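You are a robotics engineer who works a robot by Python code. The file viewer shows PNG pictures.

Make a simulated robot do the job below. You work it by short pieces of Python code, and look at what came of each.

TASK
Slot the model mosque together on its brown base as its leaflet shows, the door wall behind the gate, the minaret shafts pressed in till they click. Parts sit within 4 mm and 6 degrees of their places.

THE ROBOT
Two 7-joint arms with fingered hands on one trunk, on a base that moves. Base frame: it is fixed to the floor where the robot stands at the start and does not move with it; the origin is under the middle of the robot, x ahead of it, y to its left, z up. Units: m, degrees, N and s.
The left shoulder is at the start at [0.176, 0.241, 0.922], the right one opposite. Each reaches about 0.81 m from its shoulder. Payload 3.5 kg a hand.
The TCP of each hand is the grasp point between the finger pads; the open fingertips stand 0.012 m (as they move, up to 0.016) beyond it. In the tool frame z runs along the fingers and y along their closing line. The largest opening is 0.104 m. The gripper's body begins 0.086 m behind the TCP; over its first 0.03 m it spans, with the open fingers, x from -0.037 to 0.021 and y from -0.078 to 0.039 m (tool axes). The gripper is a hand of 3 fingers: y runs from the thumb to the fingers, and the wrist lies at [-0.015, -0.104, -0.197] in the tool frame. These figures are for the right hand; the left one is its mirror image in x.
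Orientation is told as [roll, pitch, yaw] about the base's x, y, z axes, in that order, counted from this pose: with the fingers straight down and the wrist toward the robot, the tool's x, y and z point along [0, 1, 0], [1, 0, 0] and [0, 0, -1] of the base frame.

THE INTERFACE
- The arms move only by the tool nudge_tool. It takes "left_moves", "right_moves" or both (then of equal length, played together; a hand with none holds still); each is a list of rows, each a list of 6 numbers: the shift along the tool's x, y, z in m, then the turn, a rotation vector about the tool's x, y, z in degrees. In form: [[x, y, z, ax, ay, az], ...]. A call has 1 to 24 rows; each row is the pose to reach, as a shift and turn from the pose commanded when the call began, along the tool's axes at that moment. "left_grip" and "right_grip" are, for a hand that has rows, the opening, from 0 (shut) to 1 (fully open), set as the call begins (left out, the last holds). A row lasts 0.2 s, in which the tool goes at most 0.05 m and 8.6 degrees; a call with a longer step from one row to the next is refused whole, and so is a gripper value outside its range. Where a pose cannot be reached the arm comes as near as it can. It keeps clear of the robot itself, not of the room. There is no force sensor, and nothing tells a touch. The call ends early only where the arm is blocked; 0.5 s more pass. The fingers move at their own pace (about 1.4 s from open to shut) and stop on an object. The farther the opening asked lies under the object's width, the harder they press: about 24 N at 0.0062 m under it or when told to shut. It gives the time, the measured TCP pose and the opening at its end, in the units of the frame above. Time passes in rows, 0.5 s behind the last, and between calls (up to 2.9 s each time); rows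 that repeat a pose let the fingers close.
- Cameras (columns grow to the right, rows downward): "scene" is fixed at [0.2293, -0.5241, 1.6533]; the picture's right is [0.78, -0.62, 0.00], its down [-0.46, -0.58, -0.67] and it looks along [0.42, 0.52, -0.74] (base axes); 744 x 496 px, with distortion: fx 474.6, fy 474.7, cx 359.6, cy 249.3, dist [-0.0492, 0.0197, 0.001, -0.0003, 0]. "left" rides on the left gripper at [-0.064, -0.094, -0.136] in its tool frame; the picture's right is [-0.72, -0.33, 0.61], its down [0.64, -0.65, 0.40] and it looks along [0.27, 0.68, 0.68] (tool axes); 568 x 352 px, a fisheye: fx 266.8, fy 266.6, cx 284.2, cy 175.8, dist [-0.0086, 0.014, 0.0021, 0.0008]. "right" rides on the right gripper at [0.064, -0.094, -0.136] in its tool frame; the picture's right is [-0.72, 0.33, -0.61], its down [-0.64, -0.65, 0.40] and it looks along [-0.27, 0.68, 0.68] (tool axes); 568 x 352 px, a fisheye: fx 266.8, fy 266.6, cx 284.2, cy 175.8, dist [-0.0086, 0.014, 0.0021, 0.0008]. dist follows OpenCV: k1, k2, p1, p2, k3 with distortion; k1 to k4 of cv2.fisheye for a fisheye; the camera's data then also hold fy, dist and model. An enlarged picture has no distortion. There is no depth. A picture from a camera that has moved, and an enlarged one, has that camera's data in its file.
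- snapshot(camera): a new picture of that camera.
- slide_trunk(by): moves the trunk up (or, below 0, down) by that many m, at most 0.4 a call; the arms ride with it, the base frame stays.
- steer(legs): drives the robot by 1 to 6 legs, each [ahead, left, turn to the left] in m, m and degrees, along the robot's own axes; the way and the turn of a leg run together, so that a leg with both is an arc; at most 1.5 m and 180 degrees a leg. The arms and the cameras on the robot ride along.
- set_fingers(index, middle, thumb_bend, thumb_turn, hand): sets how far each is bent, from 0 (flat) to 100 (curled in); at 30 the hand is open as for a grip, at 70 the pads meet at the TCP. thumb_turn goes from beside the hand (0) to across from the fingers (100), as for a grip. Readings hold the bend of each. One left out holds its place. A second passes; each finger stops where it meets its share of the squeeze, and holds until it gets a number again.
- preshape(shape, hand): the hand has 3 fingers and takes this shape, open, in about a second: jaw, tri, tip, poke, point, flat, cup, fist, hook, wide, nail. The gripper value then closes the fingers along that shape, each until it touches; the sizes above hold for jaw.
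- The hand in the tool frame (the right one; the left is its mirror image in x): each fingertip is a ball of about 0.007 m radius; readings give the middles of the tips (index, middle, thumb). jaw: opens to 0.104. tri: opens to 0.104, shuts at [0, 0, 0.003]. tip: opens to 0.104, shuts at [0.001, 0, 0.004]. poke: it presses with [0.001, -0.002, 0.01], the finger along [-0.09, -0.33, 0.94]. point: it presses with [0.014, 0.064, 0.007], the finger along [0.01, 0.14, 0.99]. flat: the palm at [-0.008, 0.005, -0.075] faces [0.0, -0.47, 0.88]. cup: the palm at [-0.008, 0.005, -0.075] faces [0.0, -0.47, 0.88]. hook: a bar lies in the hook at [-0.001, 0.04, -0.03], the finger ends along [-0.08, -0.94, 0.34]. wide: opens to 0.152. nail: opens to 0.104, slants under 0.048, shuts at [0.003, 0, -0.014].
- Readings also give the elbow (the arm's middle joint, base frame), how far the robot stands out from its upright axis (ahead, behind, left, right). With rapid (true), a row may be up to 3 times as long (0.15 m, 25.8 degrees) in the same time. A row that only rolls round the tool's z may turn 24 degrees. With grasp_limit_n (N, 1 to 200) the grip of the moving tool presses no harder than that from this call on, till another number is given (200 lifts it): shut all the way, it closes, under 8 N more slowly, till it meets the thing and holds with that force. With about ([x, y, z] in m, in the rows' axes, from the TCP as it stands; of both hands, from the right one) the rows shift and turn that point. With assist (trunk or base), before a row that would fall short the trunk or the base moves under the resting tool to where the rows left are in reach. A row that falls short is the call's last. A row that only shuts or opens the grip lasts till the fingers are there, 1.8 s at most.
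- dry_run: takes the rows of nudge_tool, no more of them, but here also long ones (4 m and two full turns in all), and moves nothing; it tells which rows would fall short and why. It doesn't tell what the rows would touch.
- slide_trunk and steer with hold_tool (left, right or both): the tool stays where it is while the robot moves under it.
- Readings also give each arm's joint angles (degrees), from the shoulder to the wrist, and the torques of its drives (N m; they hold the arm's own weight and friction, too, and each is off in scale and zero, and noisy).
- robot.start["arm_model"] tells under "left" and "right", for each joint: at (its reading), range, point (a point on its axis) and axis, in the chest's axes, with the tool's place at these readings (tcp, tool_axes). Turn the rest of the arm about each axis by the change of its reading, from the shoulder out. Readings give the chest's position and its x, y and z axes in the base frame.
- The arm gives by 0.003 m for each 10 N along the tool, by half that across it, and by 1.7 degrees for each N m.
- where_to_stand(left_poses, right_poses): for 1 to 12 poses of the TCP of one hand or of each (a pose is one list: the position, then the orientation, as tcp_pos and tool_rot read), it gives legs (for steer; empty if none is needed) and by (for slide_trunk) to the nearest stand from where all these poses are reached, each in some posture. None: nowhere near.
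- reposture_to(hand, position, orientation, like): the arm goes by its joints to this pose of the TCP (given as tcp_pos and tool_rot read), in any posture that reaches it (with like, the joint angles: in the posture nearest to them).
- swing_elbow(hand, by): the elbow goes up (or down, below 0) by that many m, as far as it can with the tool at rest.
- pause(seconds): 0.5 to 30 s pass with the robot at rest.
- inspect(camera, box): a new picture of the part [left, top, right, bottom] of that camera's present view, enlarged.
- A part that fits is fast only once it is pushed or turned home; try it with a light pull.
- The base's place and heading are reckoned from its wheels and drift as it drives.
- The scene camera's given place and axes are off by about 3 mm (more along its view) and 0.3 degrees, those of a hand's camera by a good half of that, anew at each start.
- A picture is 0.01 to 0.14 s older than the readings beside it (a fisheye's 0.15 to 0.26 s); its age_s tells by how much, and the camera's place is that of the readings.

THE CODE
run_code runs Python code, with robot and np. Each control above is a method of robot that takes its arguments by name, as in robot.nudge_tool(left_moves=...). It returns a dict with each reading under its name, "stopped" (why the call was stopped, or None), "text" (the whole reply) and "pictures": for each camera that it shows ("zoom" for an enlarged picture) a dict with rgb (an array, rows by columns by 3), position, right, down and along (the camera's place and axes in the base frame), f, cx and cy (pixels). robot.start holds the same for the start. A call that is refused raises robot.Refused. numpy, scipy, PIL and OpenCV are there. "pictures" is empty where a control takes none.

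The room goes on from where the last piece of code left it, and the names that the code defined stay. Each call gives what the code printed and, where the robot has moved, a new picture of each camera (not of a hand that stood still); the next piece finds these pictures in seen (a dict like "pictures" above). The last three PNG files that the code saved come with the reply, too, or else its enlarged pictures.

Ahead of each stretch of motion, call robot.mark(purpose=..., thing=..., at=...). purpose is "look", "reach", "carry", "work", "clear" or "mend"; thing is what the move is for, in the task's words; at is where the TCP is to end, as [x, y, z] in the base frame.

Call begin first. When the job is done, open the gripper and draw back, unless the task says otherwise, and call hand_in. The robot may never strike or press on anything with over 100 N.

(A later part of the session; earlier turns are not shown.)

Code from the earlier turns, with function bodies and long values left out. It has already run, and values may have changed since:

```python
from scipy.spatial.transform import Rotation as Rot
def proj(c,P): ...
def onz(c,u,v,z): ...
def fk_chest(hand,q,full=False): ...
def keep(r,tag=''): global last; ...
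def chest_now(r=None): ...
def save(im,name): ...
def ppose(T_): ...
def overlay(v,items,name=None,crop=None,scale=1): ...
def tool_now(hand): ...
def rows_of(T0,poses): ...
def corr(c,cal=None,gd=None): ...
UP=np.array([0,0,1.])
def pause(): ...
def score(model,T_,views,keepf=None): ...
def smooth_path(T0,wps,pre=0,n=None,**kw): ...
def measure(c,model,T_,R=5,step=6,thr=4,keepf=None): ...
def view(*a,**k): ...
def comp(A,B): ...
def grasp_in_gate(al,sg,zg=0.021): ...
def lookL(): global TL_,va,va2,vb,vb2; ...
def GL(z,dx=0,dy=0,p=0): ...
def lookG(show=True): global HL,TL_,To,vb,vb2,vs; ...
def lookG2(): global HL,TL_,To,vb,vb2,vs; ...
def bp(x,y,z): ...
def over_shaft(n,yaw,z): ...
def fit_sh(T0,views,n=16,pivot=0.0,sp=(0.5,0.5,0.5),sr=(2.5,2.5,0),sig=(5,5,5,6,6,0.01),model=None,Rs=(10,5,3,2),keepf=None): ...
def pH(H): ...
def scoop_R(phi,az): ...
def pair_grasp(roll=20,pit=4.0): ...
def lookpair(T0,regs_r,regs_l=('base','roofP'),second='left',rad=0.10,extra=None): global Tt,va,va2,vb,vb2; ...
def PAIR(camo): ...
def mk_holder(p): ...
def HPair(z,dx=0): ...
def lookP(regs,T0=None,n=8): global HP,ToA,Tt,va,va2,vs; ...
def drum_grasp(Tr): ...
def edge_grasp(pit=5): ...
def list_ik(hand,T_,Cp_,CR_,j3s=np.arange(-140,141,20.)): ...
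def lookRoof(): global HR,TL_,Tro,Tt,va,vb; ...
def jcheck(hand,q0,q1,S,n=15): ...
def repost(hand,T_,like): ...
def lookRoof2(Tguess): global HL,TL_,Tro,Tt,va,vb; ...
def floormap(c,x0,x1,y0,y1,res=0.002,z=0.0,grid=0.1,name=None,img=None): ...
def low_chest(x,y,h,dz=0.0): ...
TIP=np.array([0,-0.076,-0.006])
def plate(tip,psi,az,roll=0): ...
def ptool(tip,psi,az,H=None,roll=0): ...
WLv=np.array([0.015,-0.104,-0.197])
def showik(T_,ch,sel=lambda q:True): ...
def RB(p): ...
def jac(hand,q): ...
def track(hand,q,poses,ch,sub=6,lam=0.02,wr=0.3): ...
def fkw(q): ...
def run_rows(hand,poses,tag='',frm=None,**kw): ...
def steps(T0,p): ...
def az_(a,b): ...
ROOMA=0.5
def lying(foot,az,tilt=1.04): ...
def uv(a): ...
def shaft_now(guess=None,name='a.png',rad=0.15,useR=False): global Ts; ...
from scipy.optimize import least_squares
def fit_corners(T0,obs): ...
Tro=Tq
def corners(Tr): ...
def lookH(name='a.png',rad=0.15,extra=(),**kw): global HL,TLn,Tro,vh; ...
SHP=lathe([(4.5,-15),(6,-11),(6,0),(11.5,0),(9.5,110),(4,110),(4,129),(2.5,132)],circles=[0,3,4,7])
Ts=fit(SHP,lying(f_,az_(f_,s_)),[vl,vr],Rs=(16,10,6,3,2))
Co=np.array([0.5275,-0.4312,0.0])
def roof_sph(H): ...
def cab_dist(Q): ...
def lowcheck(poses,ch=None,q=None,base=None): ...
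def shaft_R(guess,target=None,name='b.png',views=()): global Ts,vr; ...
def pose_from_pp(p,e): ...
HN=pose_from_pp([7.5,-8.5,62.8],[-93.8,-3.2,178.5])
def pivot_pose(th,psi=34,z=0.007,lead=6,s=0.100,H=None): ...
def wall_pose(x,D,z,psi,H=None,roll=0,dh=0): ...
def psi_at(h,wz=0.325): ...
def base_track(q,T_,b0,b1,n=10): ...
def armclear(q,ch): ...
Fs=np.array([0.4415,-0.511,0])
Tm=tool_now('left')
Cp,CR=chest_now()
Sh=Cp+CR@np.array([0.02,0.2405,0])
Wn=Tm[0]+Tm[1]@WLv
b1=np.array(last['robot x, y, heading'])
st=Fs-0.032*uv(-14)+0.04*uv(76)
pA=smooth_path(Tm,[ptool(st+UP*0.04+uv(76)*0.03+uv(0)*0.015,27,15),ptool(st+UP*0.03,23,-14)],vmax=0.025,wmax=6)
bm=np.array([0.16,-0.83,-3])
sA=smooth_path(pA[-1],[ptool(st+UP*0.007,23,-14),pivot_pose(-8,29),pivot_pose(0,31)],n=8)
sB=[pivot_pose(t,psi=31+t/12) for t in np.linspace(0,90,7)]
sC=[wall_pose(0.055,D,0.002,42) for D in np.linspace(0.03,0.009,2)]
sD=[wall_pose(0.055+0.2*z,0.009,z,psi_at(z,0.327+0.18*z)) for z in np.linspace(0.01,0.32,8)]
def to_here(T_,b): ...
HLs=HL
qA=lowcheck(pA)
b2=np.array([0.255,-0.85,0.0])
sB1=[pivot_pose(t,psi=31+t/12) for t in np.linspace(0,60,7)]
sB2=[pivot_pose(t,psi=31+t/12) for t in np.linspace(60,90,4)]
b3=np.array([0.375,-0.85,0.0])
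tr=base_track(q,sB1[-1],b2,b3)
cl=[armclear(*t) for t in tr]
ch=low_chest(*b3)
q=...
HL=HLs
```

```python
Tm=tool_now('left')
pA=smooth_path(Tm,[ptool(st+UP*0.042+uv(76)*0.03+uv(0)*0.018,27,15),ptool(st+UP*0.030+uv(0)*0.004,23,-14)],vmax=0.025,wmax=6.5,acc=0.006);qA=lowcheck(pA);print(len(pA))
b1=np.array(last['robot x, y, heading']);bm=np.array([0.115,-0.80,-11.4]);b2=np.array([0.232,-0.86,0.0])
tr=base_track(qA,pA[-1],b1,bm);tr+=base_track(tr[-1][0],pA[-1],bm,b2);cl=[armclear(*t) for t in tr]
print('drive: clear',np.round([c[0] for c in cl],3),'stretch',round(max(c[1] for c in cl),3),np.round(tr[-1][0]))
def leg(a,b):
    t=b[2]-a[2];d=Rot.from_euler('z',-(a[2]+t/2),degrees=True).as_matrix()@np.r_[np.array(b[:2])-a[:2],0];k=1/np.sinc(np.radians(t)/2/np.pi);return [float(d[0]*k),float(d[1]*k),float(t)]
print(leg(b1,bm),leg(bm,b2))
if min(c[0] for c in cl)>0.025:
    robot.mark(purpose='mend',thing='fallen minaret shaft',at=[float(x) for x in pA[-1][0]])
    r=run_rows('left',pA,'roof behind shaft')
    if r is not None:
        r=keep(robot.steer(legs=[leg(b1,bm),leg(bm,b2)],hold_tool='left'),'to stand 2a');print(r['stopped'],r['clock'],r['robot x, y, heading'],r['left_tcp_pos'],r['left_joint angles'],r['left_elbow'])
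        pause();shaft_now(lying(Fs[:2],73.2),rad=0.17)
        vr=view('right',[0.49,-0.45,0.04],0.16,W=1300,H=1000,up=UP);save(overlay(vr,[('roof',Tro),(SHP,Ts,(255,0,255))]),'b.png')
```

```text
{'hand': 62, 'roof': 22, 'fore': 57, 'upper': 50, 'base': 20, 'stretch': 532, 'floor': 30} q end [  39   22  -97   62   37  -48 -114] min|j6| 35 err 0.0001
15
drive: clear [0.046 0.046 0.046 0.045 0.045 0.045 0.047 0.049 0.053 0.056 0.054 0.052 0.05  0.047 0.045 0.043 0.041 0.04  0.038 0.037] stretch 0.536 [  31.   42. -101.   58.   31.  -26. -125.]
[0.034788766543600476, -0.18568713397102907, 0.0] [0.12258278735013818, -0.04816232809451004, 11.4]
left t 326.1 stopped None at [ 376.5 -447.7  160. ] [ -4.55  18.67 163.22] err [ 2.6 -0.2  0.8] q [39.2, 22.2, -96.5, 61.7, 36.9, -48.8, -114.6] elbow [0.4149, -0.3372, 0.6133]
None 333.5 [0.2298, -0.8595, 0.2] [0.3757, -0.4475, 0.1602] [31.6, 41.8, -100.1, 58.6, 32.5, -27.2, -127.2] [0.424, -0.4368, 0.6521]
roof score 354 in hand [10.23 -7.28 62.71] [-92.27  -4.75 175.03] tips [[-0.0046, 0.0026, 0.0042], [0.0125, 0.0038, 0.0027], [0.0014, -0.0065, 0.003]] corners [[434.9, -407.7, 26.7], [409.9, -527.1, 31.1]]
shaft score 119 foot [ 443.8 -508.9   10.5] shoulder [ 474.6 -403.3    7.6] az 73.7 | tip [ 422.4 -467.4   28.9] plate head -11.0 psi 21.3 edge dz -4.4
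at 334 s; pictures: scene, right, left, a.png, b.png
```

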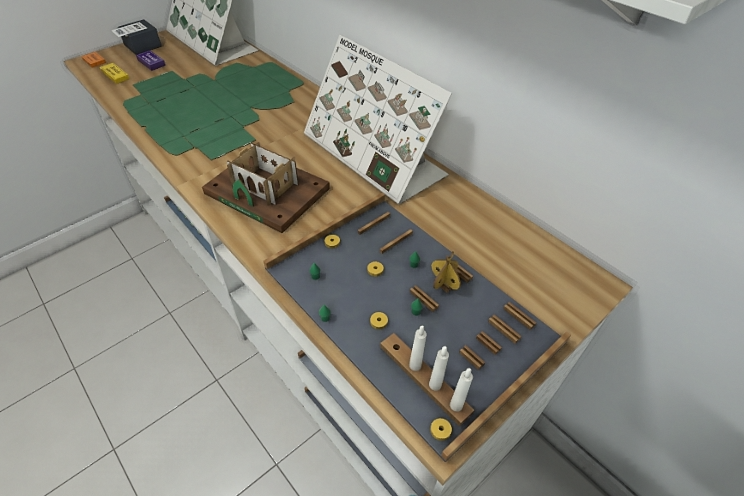

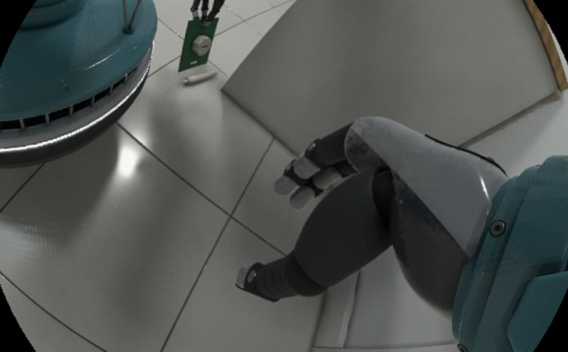

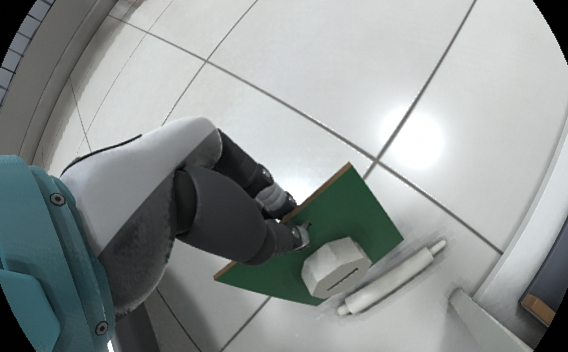

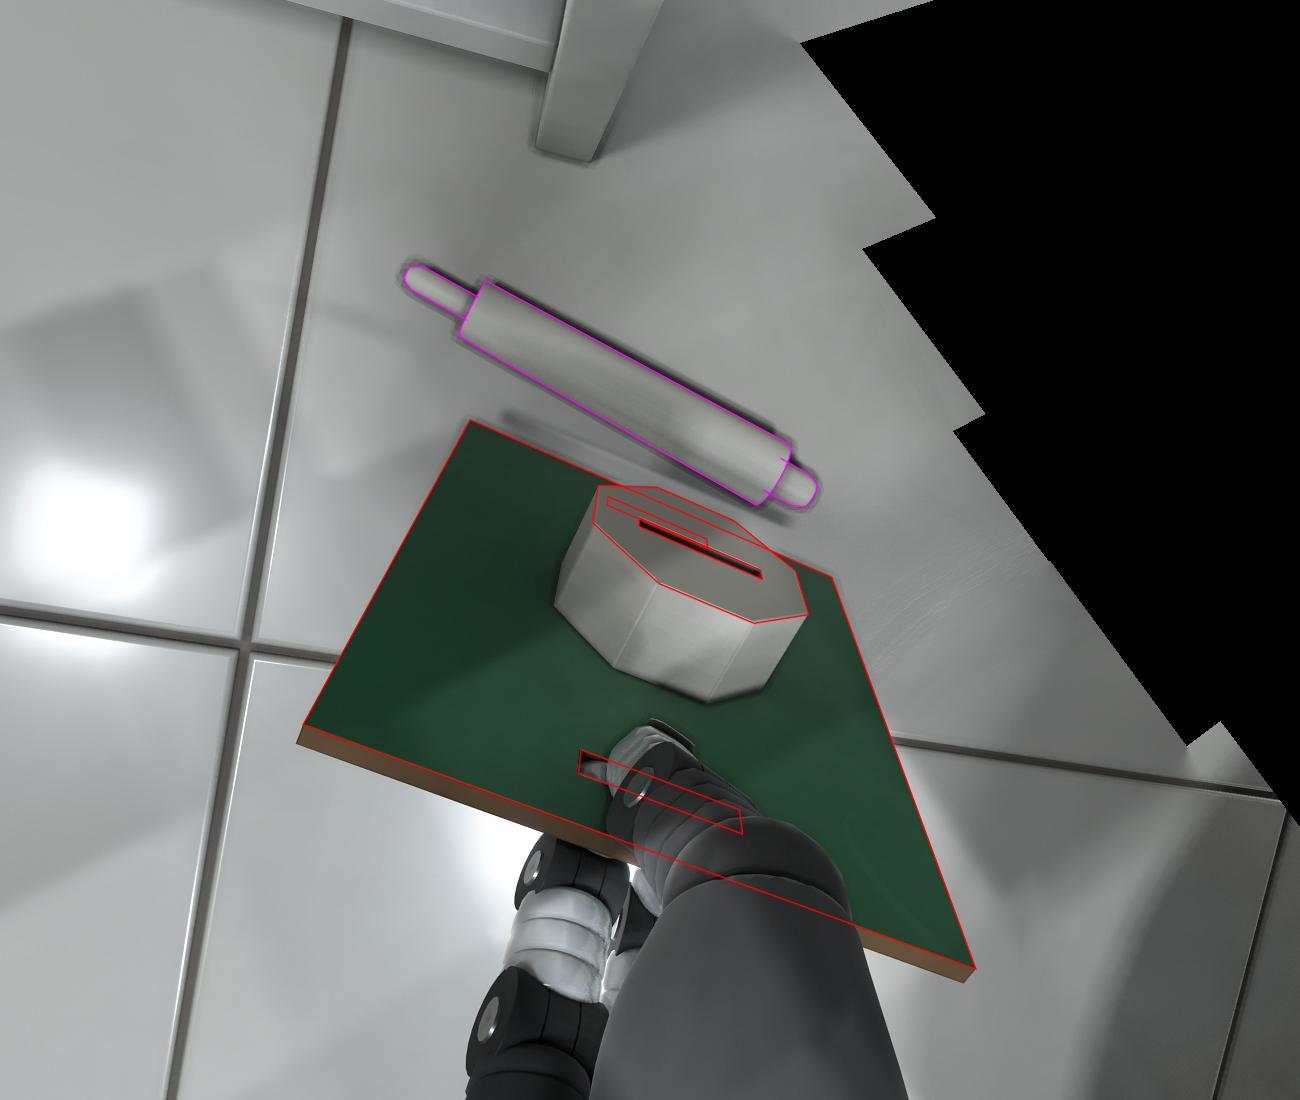

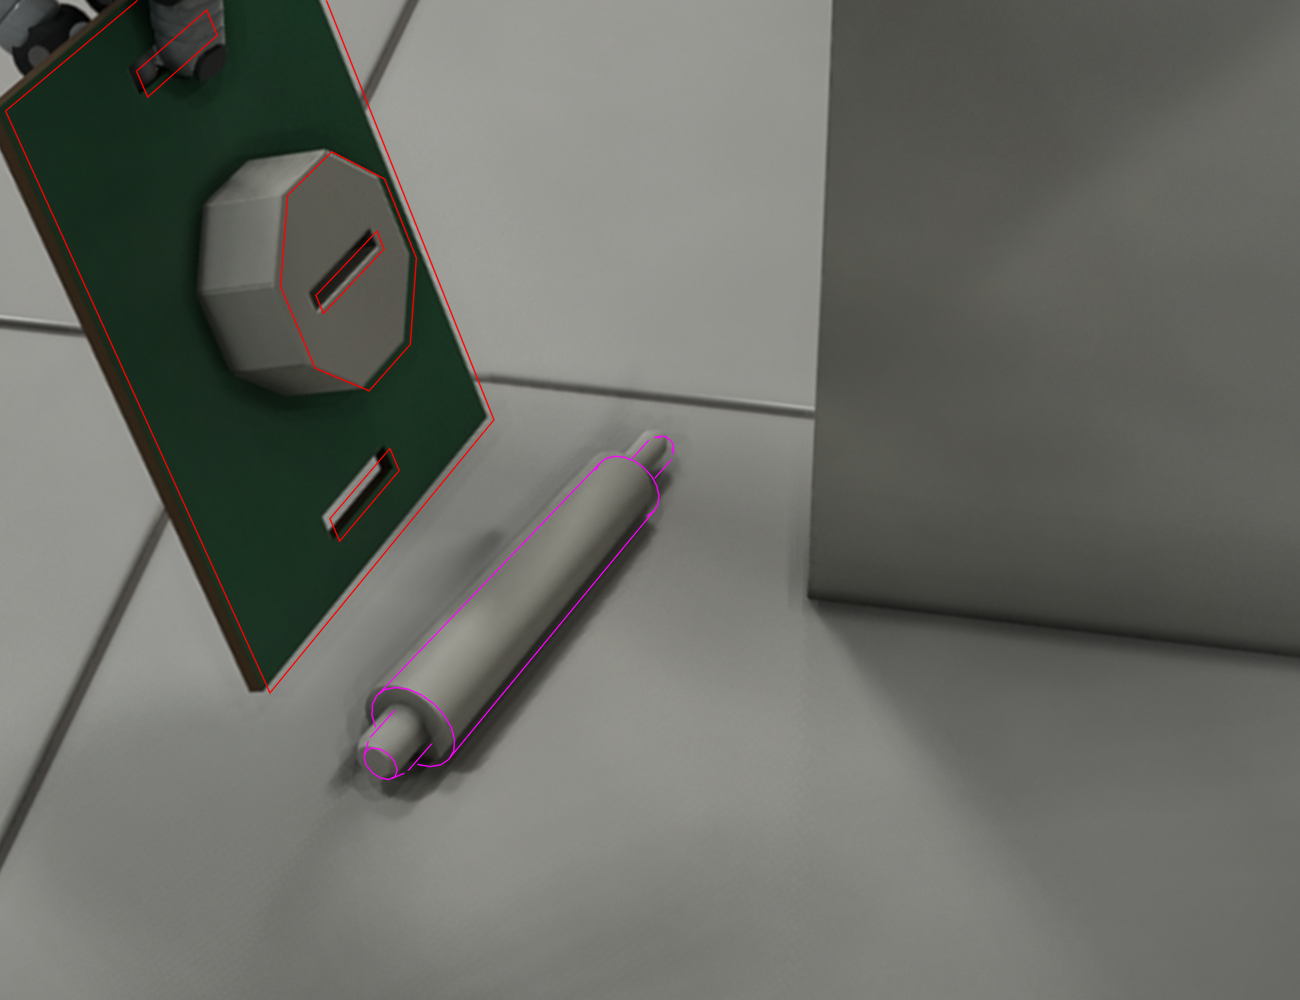

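```python
Co=onz(vh,592,162,0);print('Co',Co,'Ci',onz(vh,538,150,0),'R',onz(vr,808,598,0),az_(onz(vr,808,598,0),onz(vr,1299,656,0)))
def foot_pose(F,hd,psi,z=0.0075,back=0.0,side=0.040):
    k=0.0115+0.006*np.cos(np.radians(psi))+0.0005
    return ptool(np.r_[F[:2],0]-(k+back)*uv(hd)+side*uv(hd+90)+UP*z,psi,hd)
F0_=Ts[0].copy();a0=az_(0*UP,Ts[1][:,2]);apex=F0_+0.6*uv(a0)
Tm=tool_now('left')
p=smooth_path(Tm,[foot_pose(F0_,a0-90+4,25,back=0.005)],n=5,acc=0.01)
L=np.cumsum(np.r_[2,3,np.full(14,4.0),3,2,1])/1000-0.005
for l in L:
    a=a0+np.degrees(l/0.6);p.append(foot_pose(apex-0.6*uv(a),a-90+4+max(0,l-0.05)*500,25+l*80))
print(len(p),L[-1]);lowcheck(p)
robot.mark(purpose='mend',thing='fallen minaret shaft',at=[float(x) for x in p[-1][0]])
r=run_rows('left',p,'roll to the corner')
if r is not None:
    pause();shaft_now(lying((apex-0.6*uv(a))[:2],82),rad=0.16)
    vr=view('right',[0.52,-0.47,0.04],0.13,W=1300,H=1000,up=UP);save(overlay(vr,[('roof',Tro),(SHP,Ts,(255,0,255))]),'b.png')
```

```text
Co [ 0.5281 -0.4329  0.    ] Ci [ 0.5273 -0.4155  0.    ] R [ 0.5279 -0.4323  0.    ] 0.7397002341932473
24 0.062000000000000006
{'hand': 56, 'roof': 36, 'fore': 49, 'upper': 39, 'base': 129, 'stretch': 557, 'floor': 7} q end [  29   33  -91   47   25  -23 -116] min|j6| 22 err 0.0001
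left t 339.7 stopped None at [ 418.4 -476.9  130.1] [ -7.66  27.26 173.71] err [-0.9  0.1  0.6] q [29.0, 32.4, -91.0, 46.8, 24.6, -23.6, -115.0] elbow [0.4186, -0.4789, 0.6253]
roof score 374 in hand [ 8.37 -7.11 63.05] [-92.74  -2.7  178.12] tips [[-0.0046, 0.0026, 0.0042], [0.0133, 0.0034, 0.0027], [0.0012, -0.0072, 0.0031]] corners [[489.4, -417.1, 12.1], [484.4, -538.7, 4.5]]
shaft score 105 foot [ 501.8 -521.4   10.5] shoulder [ 513.5 -412.8   23.1] az 83.9 | tip [ 486.9 -477.9    8.3] plate head -4.4 psi 30.2 edge dz 7.5
at 340 s; pictures: scene, left, a.png, b.png
```

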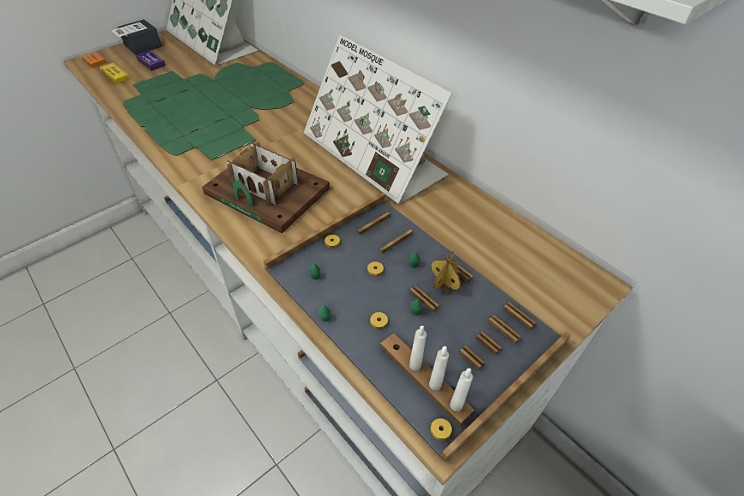

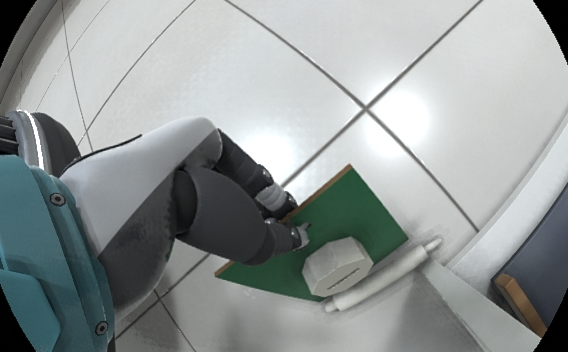

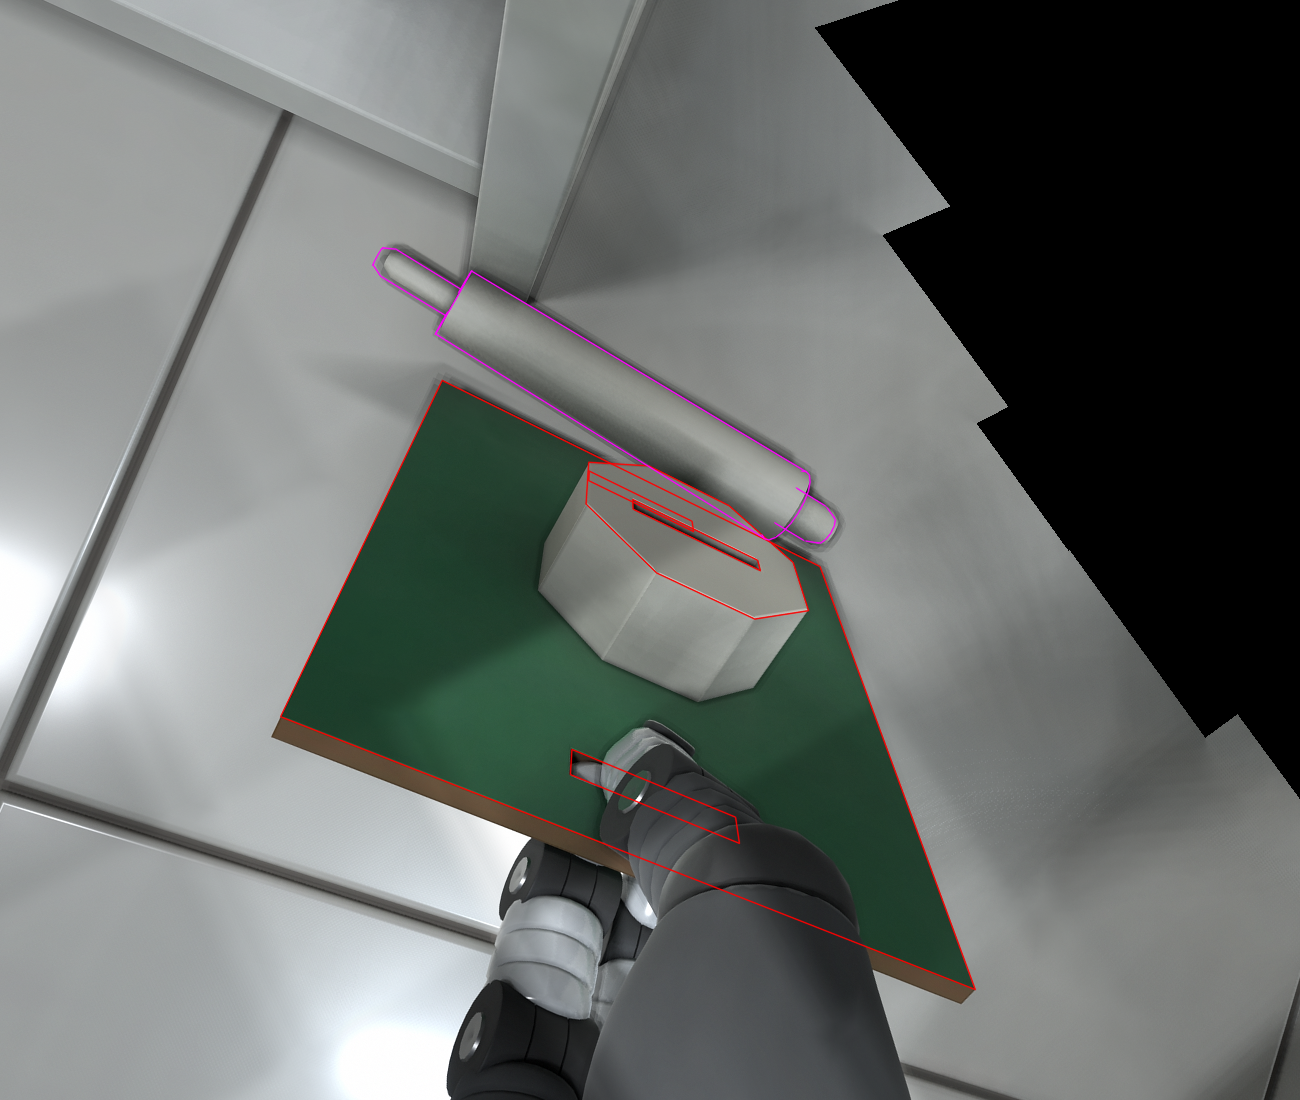

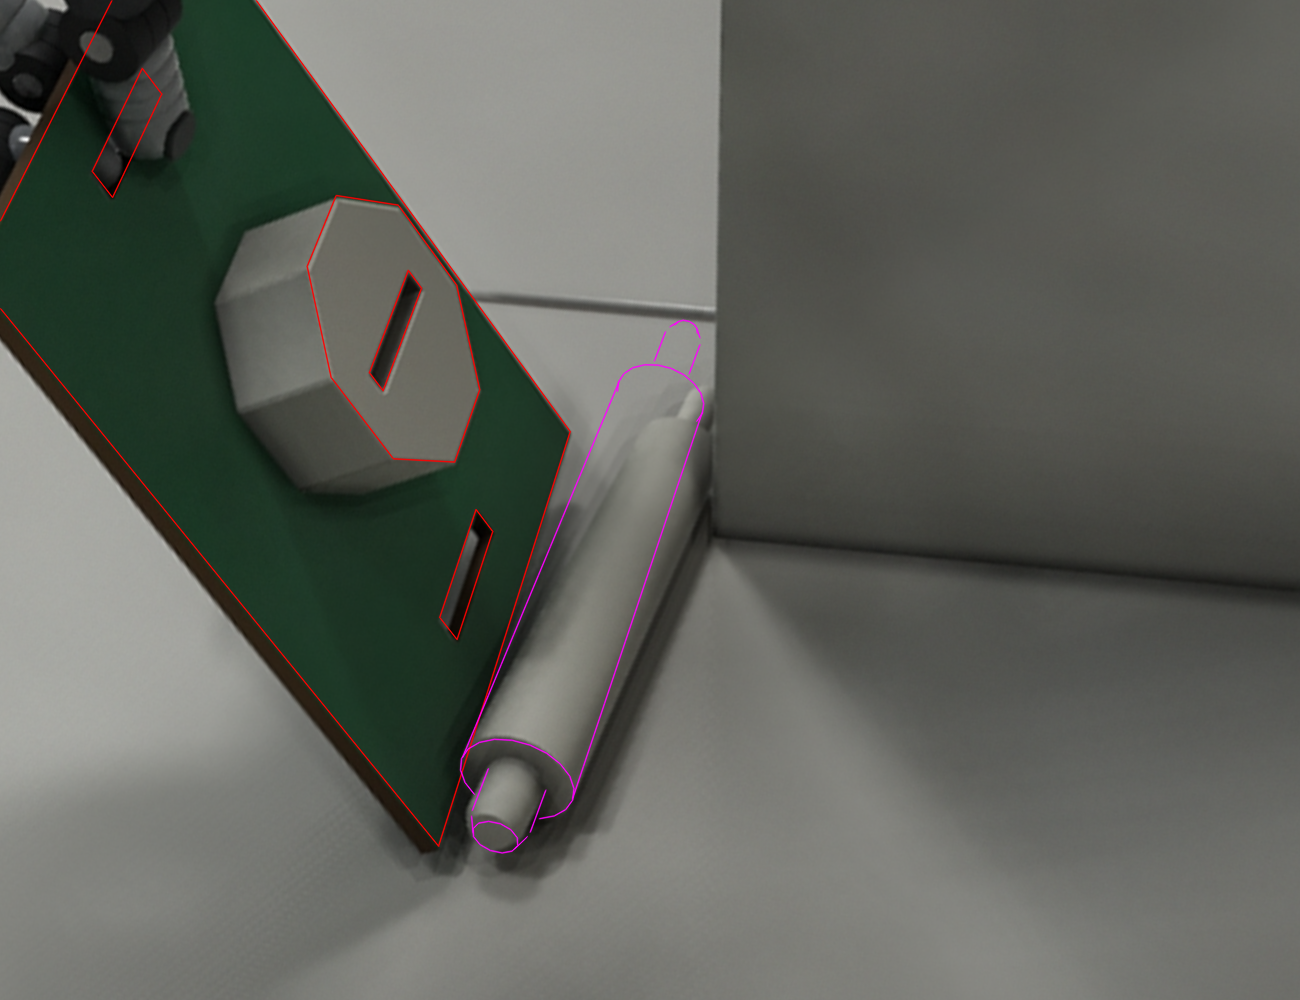

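```python
def fit_lying(T0,views,Rs=(20,12,6,3,2),z=0.0112):
    cs=[corr(v) for v in views];x=np.array([T0[0][0],T0[0][1],az_(0*UP,T0[1][:,2])])
    mk=lambda x:lying([x[0],x[1],z],x[2])
    for R in Rs:
        M=[measure(c,SHP,mk(x),R,keepf=None,thr=4) for c in cs];x0=x.copy()
        def f(x):
            p,Rm=mk(x);return np.concatenate([np.sum((proj(c,p+P@Rm.T)-q)*N,1) for c,(P,q,N) in zip(cs,M) if len(P)]+[(x-x0)*np.array([100,100,0.1])])
        x=least_squares(f,x,x_scale=[.001,.001,1],loss='cauchy',f_scale=max(0.6,R/4)).x
    return mk(x)
def shaft_now(guess=None,name='a.png',rad=0.16):
    global Ts
    lookH(name=None,rad=rad)
    if guess is not None: Ts=guess
    best=None;a0=az_(0*UP,Ts[1][:,2])
    for da in (0,-6,6):
      for dl in (0,-0.008,0.008):
       for ds in (0,-0.01,0.01):
        mid=Ts[0]+Ts[1][:,2]*(0.055+ds)+uv(a0-90)*dl;Ti=fit_lying(lying((mid-uv(a0+da)*0.055)[:2],a0+da),[vh]);sc=score(SHP,Ti,[vh])
        if best is None or sc>best[0]: best=(sc,Ti)
    Ts=best[1];a=az_(0*UP,Ts[1][:,2]);tip=Tro[0]+Tro[1]@TIP
    print('shaft score',round(best[0]),'foot',np.round(Ts[0]*1000,1),'az',round(a,1),'corner at s',round((Co-Ts[0])@uv(a)*1000,1),'gap',round((Co-Ts[0])@uv(a-90)*1000,1),'| tip',np.round(tip*1000,1),'head',round(az_(0*UP,Tro[1][:,2]),1),'psi',round(np.degrees(np.arcsin(Tro[1][2,2])),1))
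    if name: save(overlay(vh,[('roof',Tro),(SHP,Ts,(255,0,255))]),name)
Ts=fit_lying(lying([0.502,-0.5214],82),[vh]);print(Ts[0],az_(0*UP,Ts[1][:,2]))
def piv(th,s,psi,lead=6,z=0.0075):
    F=Co-0.0097*uv(th)-s*uv(90+th);return foot_pose(F,th+lead,psi,z)
w=np.minimum(np.minimum(np.arange(1,25),np.arange(24,0,-1))/2.5,1.0);w=np.cumsum(w)/w.sum()
p=[piv(-9+59*k,0.090+0.004*k,30+4*k) for k in w];Tm=tool_now('left');print(steps(Tm,p),np.round((p[0][0]-Tm[0])*1000,1));lowcheck(p)
robot.mark(purpose='mend',thing='fallen minaret shaft',at=[float(x) for x in p[-1][0]])
r=run_rows('left',p,'pivot 1')
if r is not None:
    pause();shaft_now(lying((Co-0.0097*uv(48)-0.092*uv(138))[:2],138))
    vr=view('right',[0.55,-0.48,0.04],0.13,W=1300,H=1000,up=UP);save(overlay(vr,[('roof',Tro),(SHP,Ts,(255,0,255))]),'b.png')
```

```text
[ 0.5015 -0.5219  0.0112] 81.67874054829963
(np.float64(0.006236914027879411), np.float64(3.57788300647511)) [ 4.   4.7 -0.6]
{'hand': 56, 'roof': 32, 'fore': 54, 'upper': 49, 'base': 126, 'stretch': 561, 'floor': 7} q end [ 32  23 -72  43  42 -27 -90] min|j6| 18 err 0.0004
left t 345.3 stopped None at [ 504.2 -551.9  123.3] [  -3.77   30.96 -125.97] err [ 0.3  0.7 -1.2] q [33.0, 23.4, -72.4, 42.5, 43.7, -26.9, -90.6] elbow [0.4492, -0.5211, 0.6123]
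roof score 387 in hand [ 8.11 -6.68 63.12] [-92.38  -2.43 178.29] tips [[-0.0046, 0.0026, 0.0042], [0.0133, 0.0034, 0.0027], [0.0012, -0.0072, 0.0031]] corners [[499.2, -458.4, 5.6], [600.5, -526.4, 5.1]]
shaft score 99 foot [ 584.1 -496.5   11.2] az 136.6 corner at s 84.4 gap 7.8 | tip [ 549.9 -492.4    5.4] head 56.0 psi 33.4
at 346 s; pictures: scene, left, a.png, b.png
```

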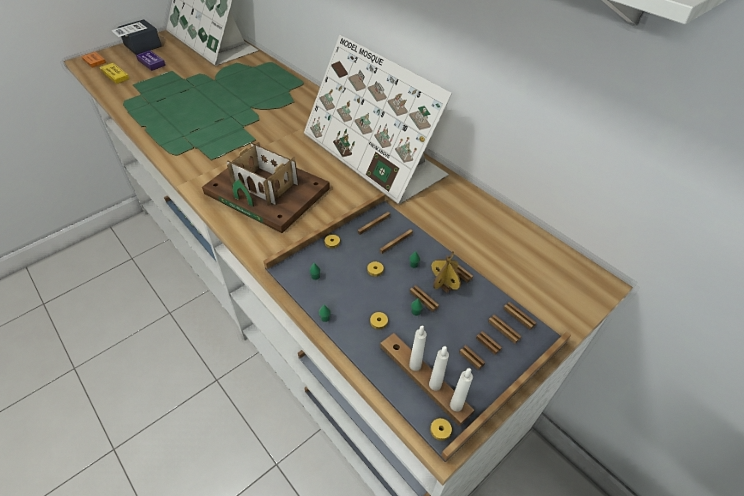

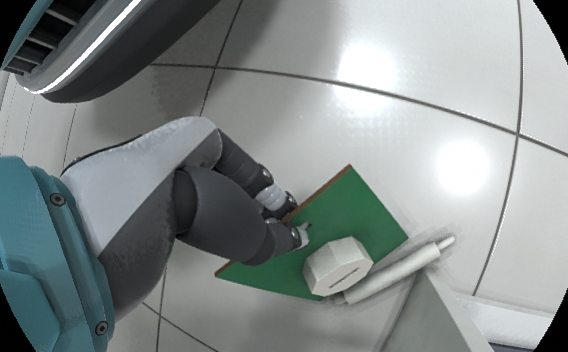

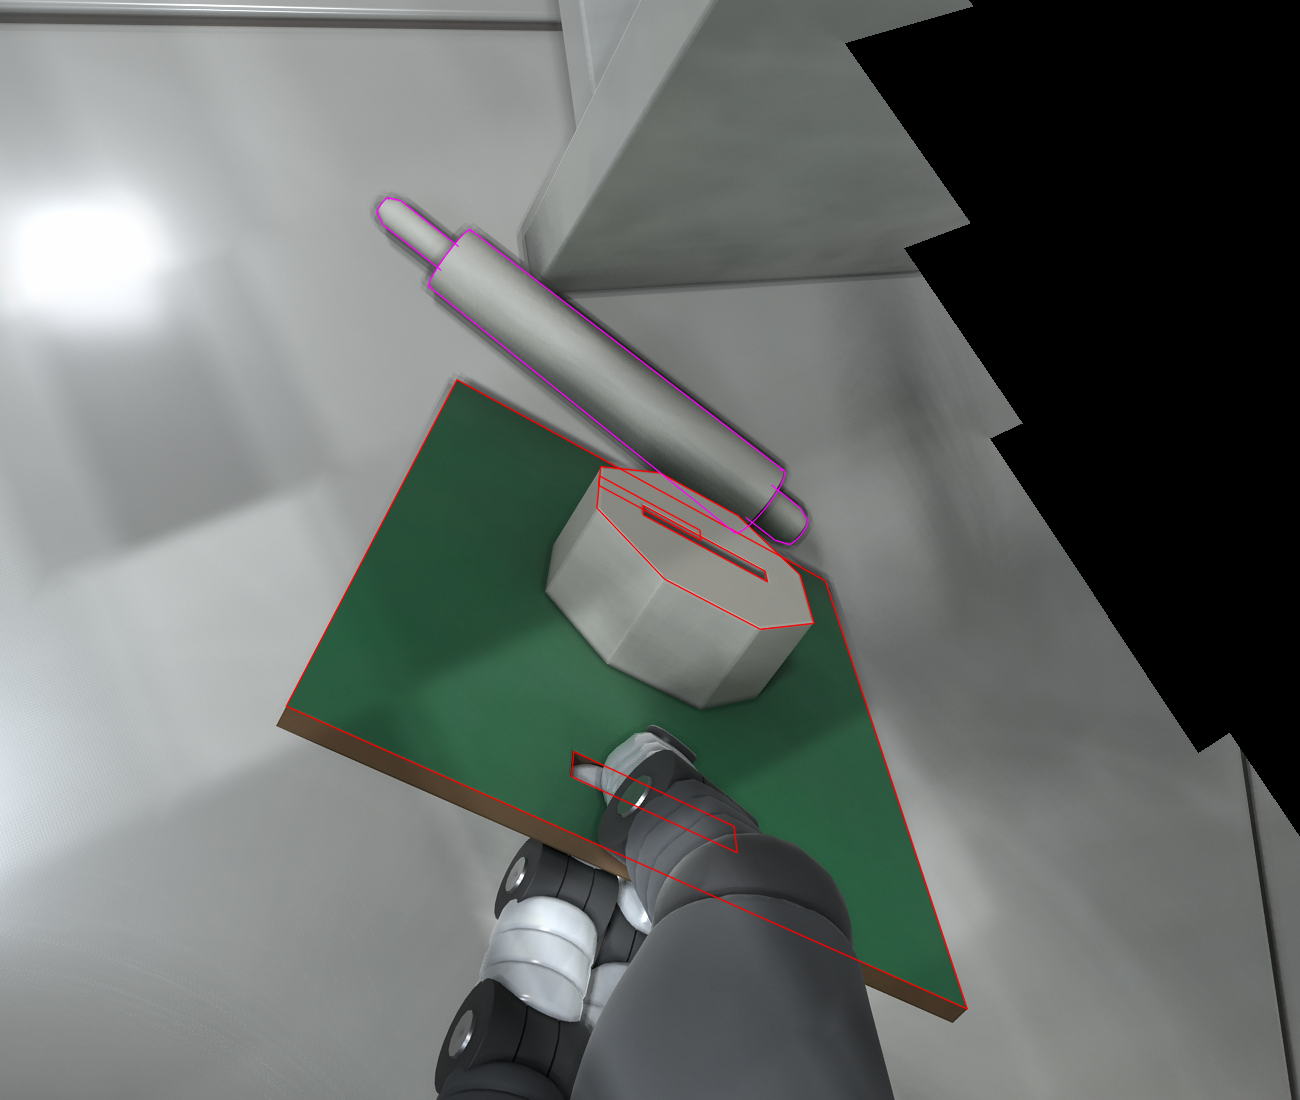

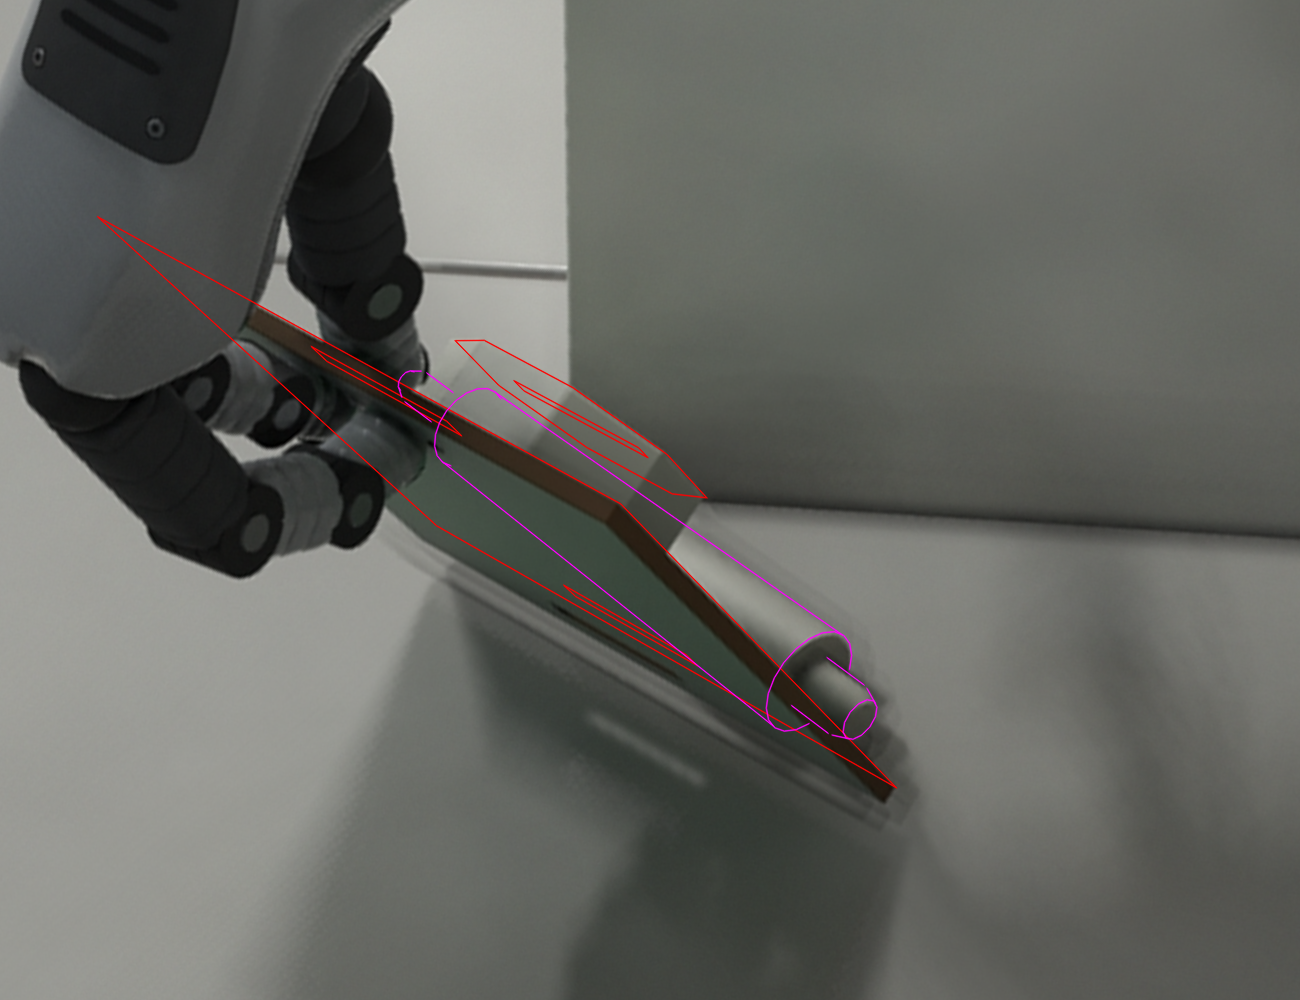

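```python
Tm=tool_now('left');q=np.array(last['left_joint angles']);b2=np.array(last['robot x, y, heading']);print(b2)
for b3 in ([0.375,-0.86,0.0],[0.40,-0.875,6.0],[0.43,-0.885,12.0]):
    b3=np.array(b3);tr=base_track(q,Tm,b2,b3);cl=[armclear(*t) for t in tr];print(b3,'drive: clear',np.round([c[0] for c in cl],3),'stretch',round(max(c[1] for c in cl),3),np.round(tr[-1][0]))
    ch=low_chest(*b3);qq=tr[-1][0];print('  shoulder',ch[0]+ch[1]@np.array([0.02,0.2405,0]))
    sB2=[piv(t,0.094+(t-50)*0.0004,34+(t-50)*0.17,lead=3) for t in np.linspace(50,88,5)];sC=[wall_pose(0.05,D,0.002,43) for D in np.linspace(0.03,0.009,2)];sD=[wall_pose(0.05+0.2*z,0.009,z,psi_at(z,0.327+0.18*z)) for z in np.linspace(0.01,0.32,8)]
    for s_ in (sB2,sC,sD): qq=lowcheck(s_,ch,qq,b3[:2])
    b1=b2;print(robot.dry_run(left_moves=rows_of(Tm,[to_here(T_,b3) for T_ in sB2+sC+sD]))['text'][:200].replace('\n',' '))
```

```text
[ 0.2299 -0.8595  0.2   ]
[ 0.375 -0.86   0.   ] drive: clear [0.053 0.047 0.041 0.037 0.033 0.029 0.027 0.025 0.024 0.025] stretch 0.561 [ 14.  25. -64.  47.  15. -19. -71.]
  shoulder [ 0.5607 -0.6195  0.8967]
{'hand': 73, 'roof': 28, 'fore': 31, 'upper': 26, 'base': 82, 'stretch': 567, 'floor': 7} q end [ 22  17 -48  38  19 -26 -57] min|j6| 19 err 0.0002
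{'hand': 86, 'roof': 6, 'fore': 81, 'upper': 76, 'base': 92, 'stretch': 577, 'floor': 2} q end [ 23  14 -48  28  16 -20 -55] min|j6| 20 err 0.0004
{'hand': 86, 'roof': 6, 'fore': 64, 'upper': 59, 'base': 88, 'stretch': 569, 'floor': 10} q end [  23    0  -49   51  -34 -100  -26] min|j6| 24 err 0.0006
every row is in reach left fingertips at the last pose, as now bent (base frame): [[0.489, -0.576, 0.3], [0.507, -0.576, 0.299], [0.495, -0.577, 0.31]]
[ 0.4   -0.875  6.   ] drive: clear [0.053 0.048 0.042 0.038 0.034 0.031 0.029 0.027 0.026 0.026] stretch 0.561 [ 15.  26. -67.  47.  15. -20. -74.]
  shoulder [ 0.5596 -0.6164  0.8967]
{'hand': 73, 'roof': 28, 'fore': 33, 'upper': 28, 'base': 82, 'stretch': 567, 'floor': 7} q end [ 23  16 -51  38  18 -26 -59] min|j6| 19 err 0.0002
{'hand': 86, 'roof': 6, 'fore': 81, 'upper': 76, 'base': 95, 'stretch': 577, 'floor': 2} q end [ 24  13 -51  28  14 -20 -57] min|j6| 20 err 0.0005
{'hand': 86, 'roof': 6, 'fore': 65, 'upper': 60, 'base': 88, 'stretch': 569, 'floor': 10} q end [ 22   0 -52  50 -37 -99 -27] min|j6| 25 err 0.0006
every row is in reach left fingertips at the last pose, as now bent (base frame): [[0.494, -0.587, 0.3], [0.512, -0.588, 0.299], [0.5, -0.589, 0.31]]
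[ 0.43  -0.885 12.   ] drive: clear [0.053 0.048 0.043 0.038 0.035 0.032 0.03  0.028 0.027 0.027] stretch 0.561 [ 17.  26. -70.  47.  14. -20. -77.]
  shoulder [ 0.5616 -0.6111  0.8967]
{'hand': 73, 'roof': 28, 'fore': 34, 'upper': 29, 'base': 78, 'stretch': 567, 'floor': 7} q end [ 23  16 -53  39  15 -27 -60] min|j6| 20 err 0.0002
{'hand': 86, 'roof': 6, 'fore': 80, 'upper': 75, 'base': 95, 'stretch': 577, 'floor': 2} q end [ 24  13 -53  29  11 -21 -58] min|j6| 21 err 0.0005
{'hand': 86, 'roof': 6, 'fore': 65, 'upper': 60, 'base': 84, 'stretch': 569, 'floor': 10} q end [ 21  -1 -55  49 -40 -98 -28] min|j6| 25 err 0.0006
every row is in reach left fingertips at the last pose, as now bent (base frame): [[0.494, -0.6, 0.3], [0.511, -0.603, 0.299], [0.5, -0.603, 0.31]]
at 346 s; pictures: scene
```

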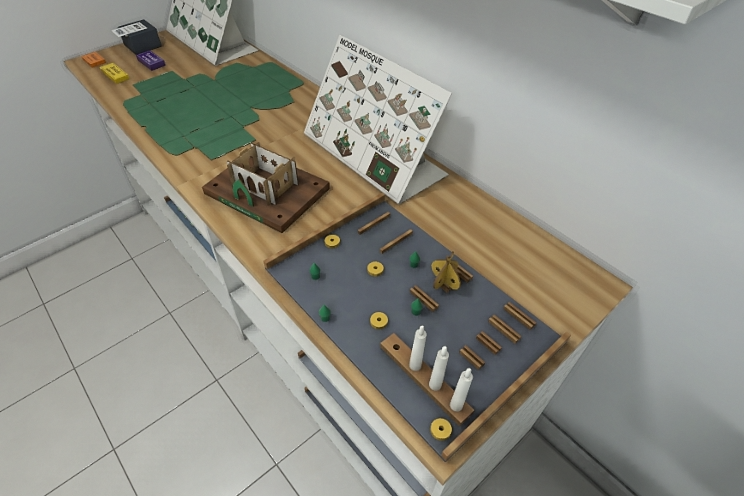

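```python
robot.mark(purpose='mend',thing='fallen minaret shaft',at=[float(x) for x in Tm[0]])
r=keep(robot.steer(legs=[[0.152,-0.003,0]],hold_tool='left'),'to stand 2b');print(r['stopped'],r['clock'],r['robot x, y, heading'],r['left_tcp_pos'],r['left_joint angles'],r['left_elbow'])
pause();shaft_now()
vr=view('right',[0.58,-0.47,0.04],0.14,W=1300,H=1000,up=UP);save(overlay(vr,[('roof',Tro),(SHP,Ts,(255,0,255))]),'b.png')
```

```text
None 349.5 [0.3862, -0.8614, 0.4] [0.5078, -0.5529, 0.1243] [13.6, 24.9, -63.9, 47.5, 12.9, -18.9, -69.8] [0.512, -0.513, 0.6191]
roof score 393 in hand [ 8.21 -7.91 62.77] [-93.56  -2.65 178.28] tips [[-0.0046, 0.0026, 0.0042], [0.0133, 0.0034, 0.0027], [0.0011, -0.0068, 0.0017]] corners [[503.4, -456.4, 7.2], [604.7, -524.5, 6.9]]
shaft score 106 foot [ 587.4 -493.7   11.2] az 139.3 corner at s 84.6 gap 7.4 | tip [ 554.1 -490.5    7.1] head 56.0 psi 34.6
at 350 s; pictures: scene, right, left, a.png, b.png
```

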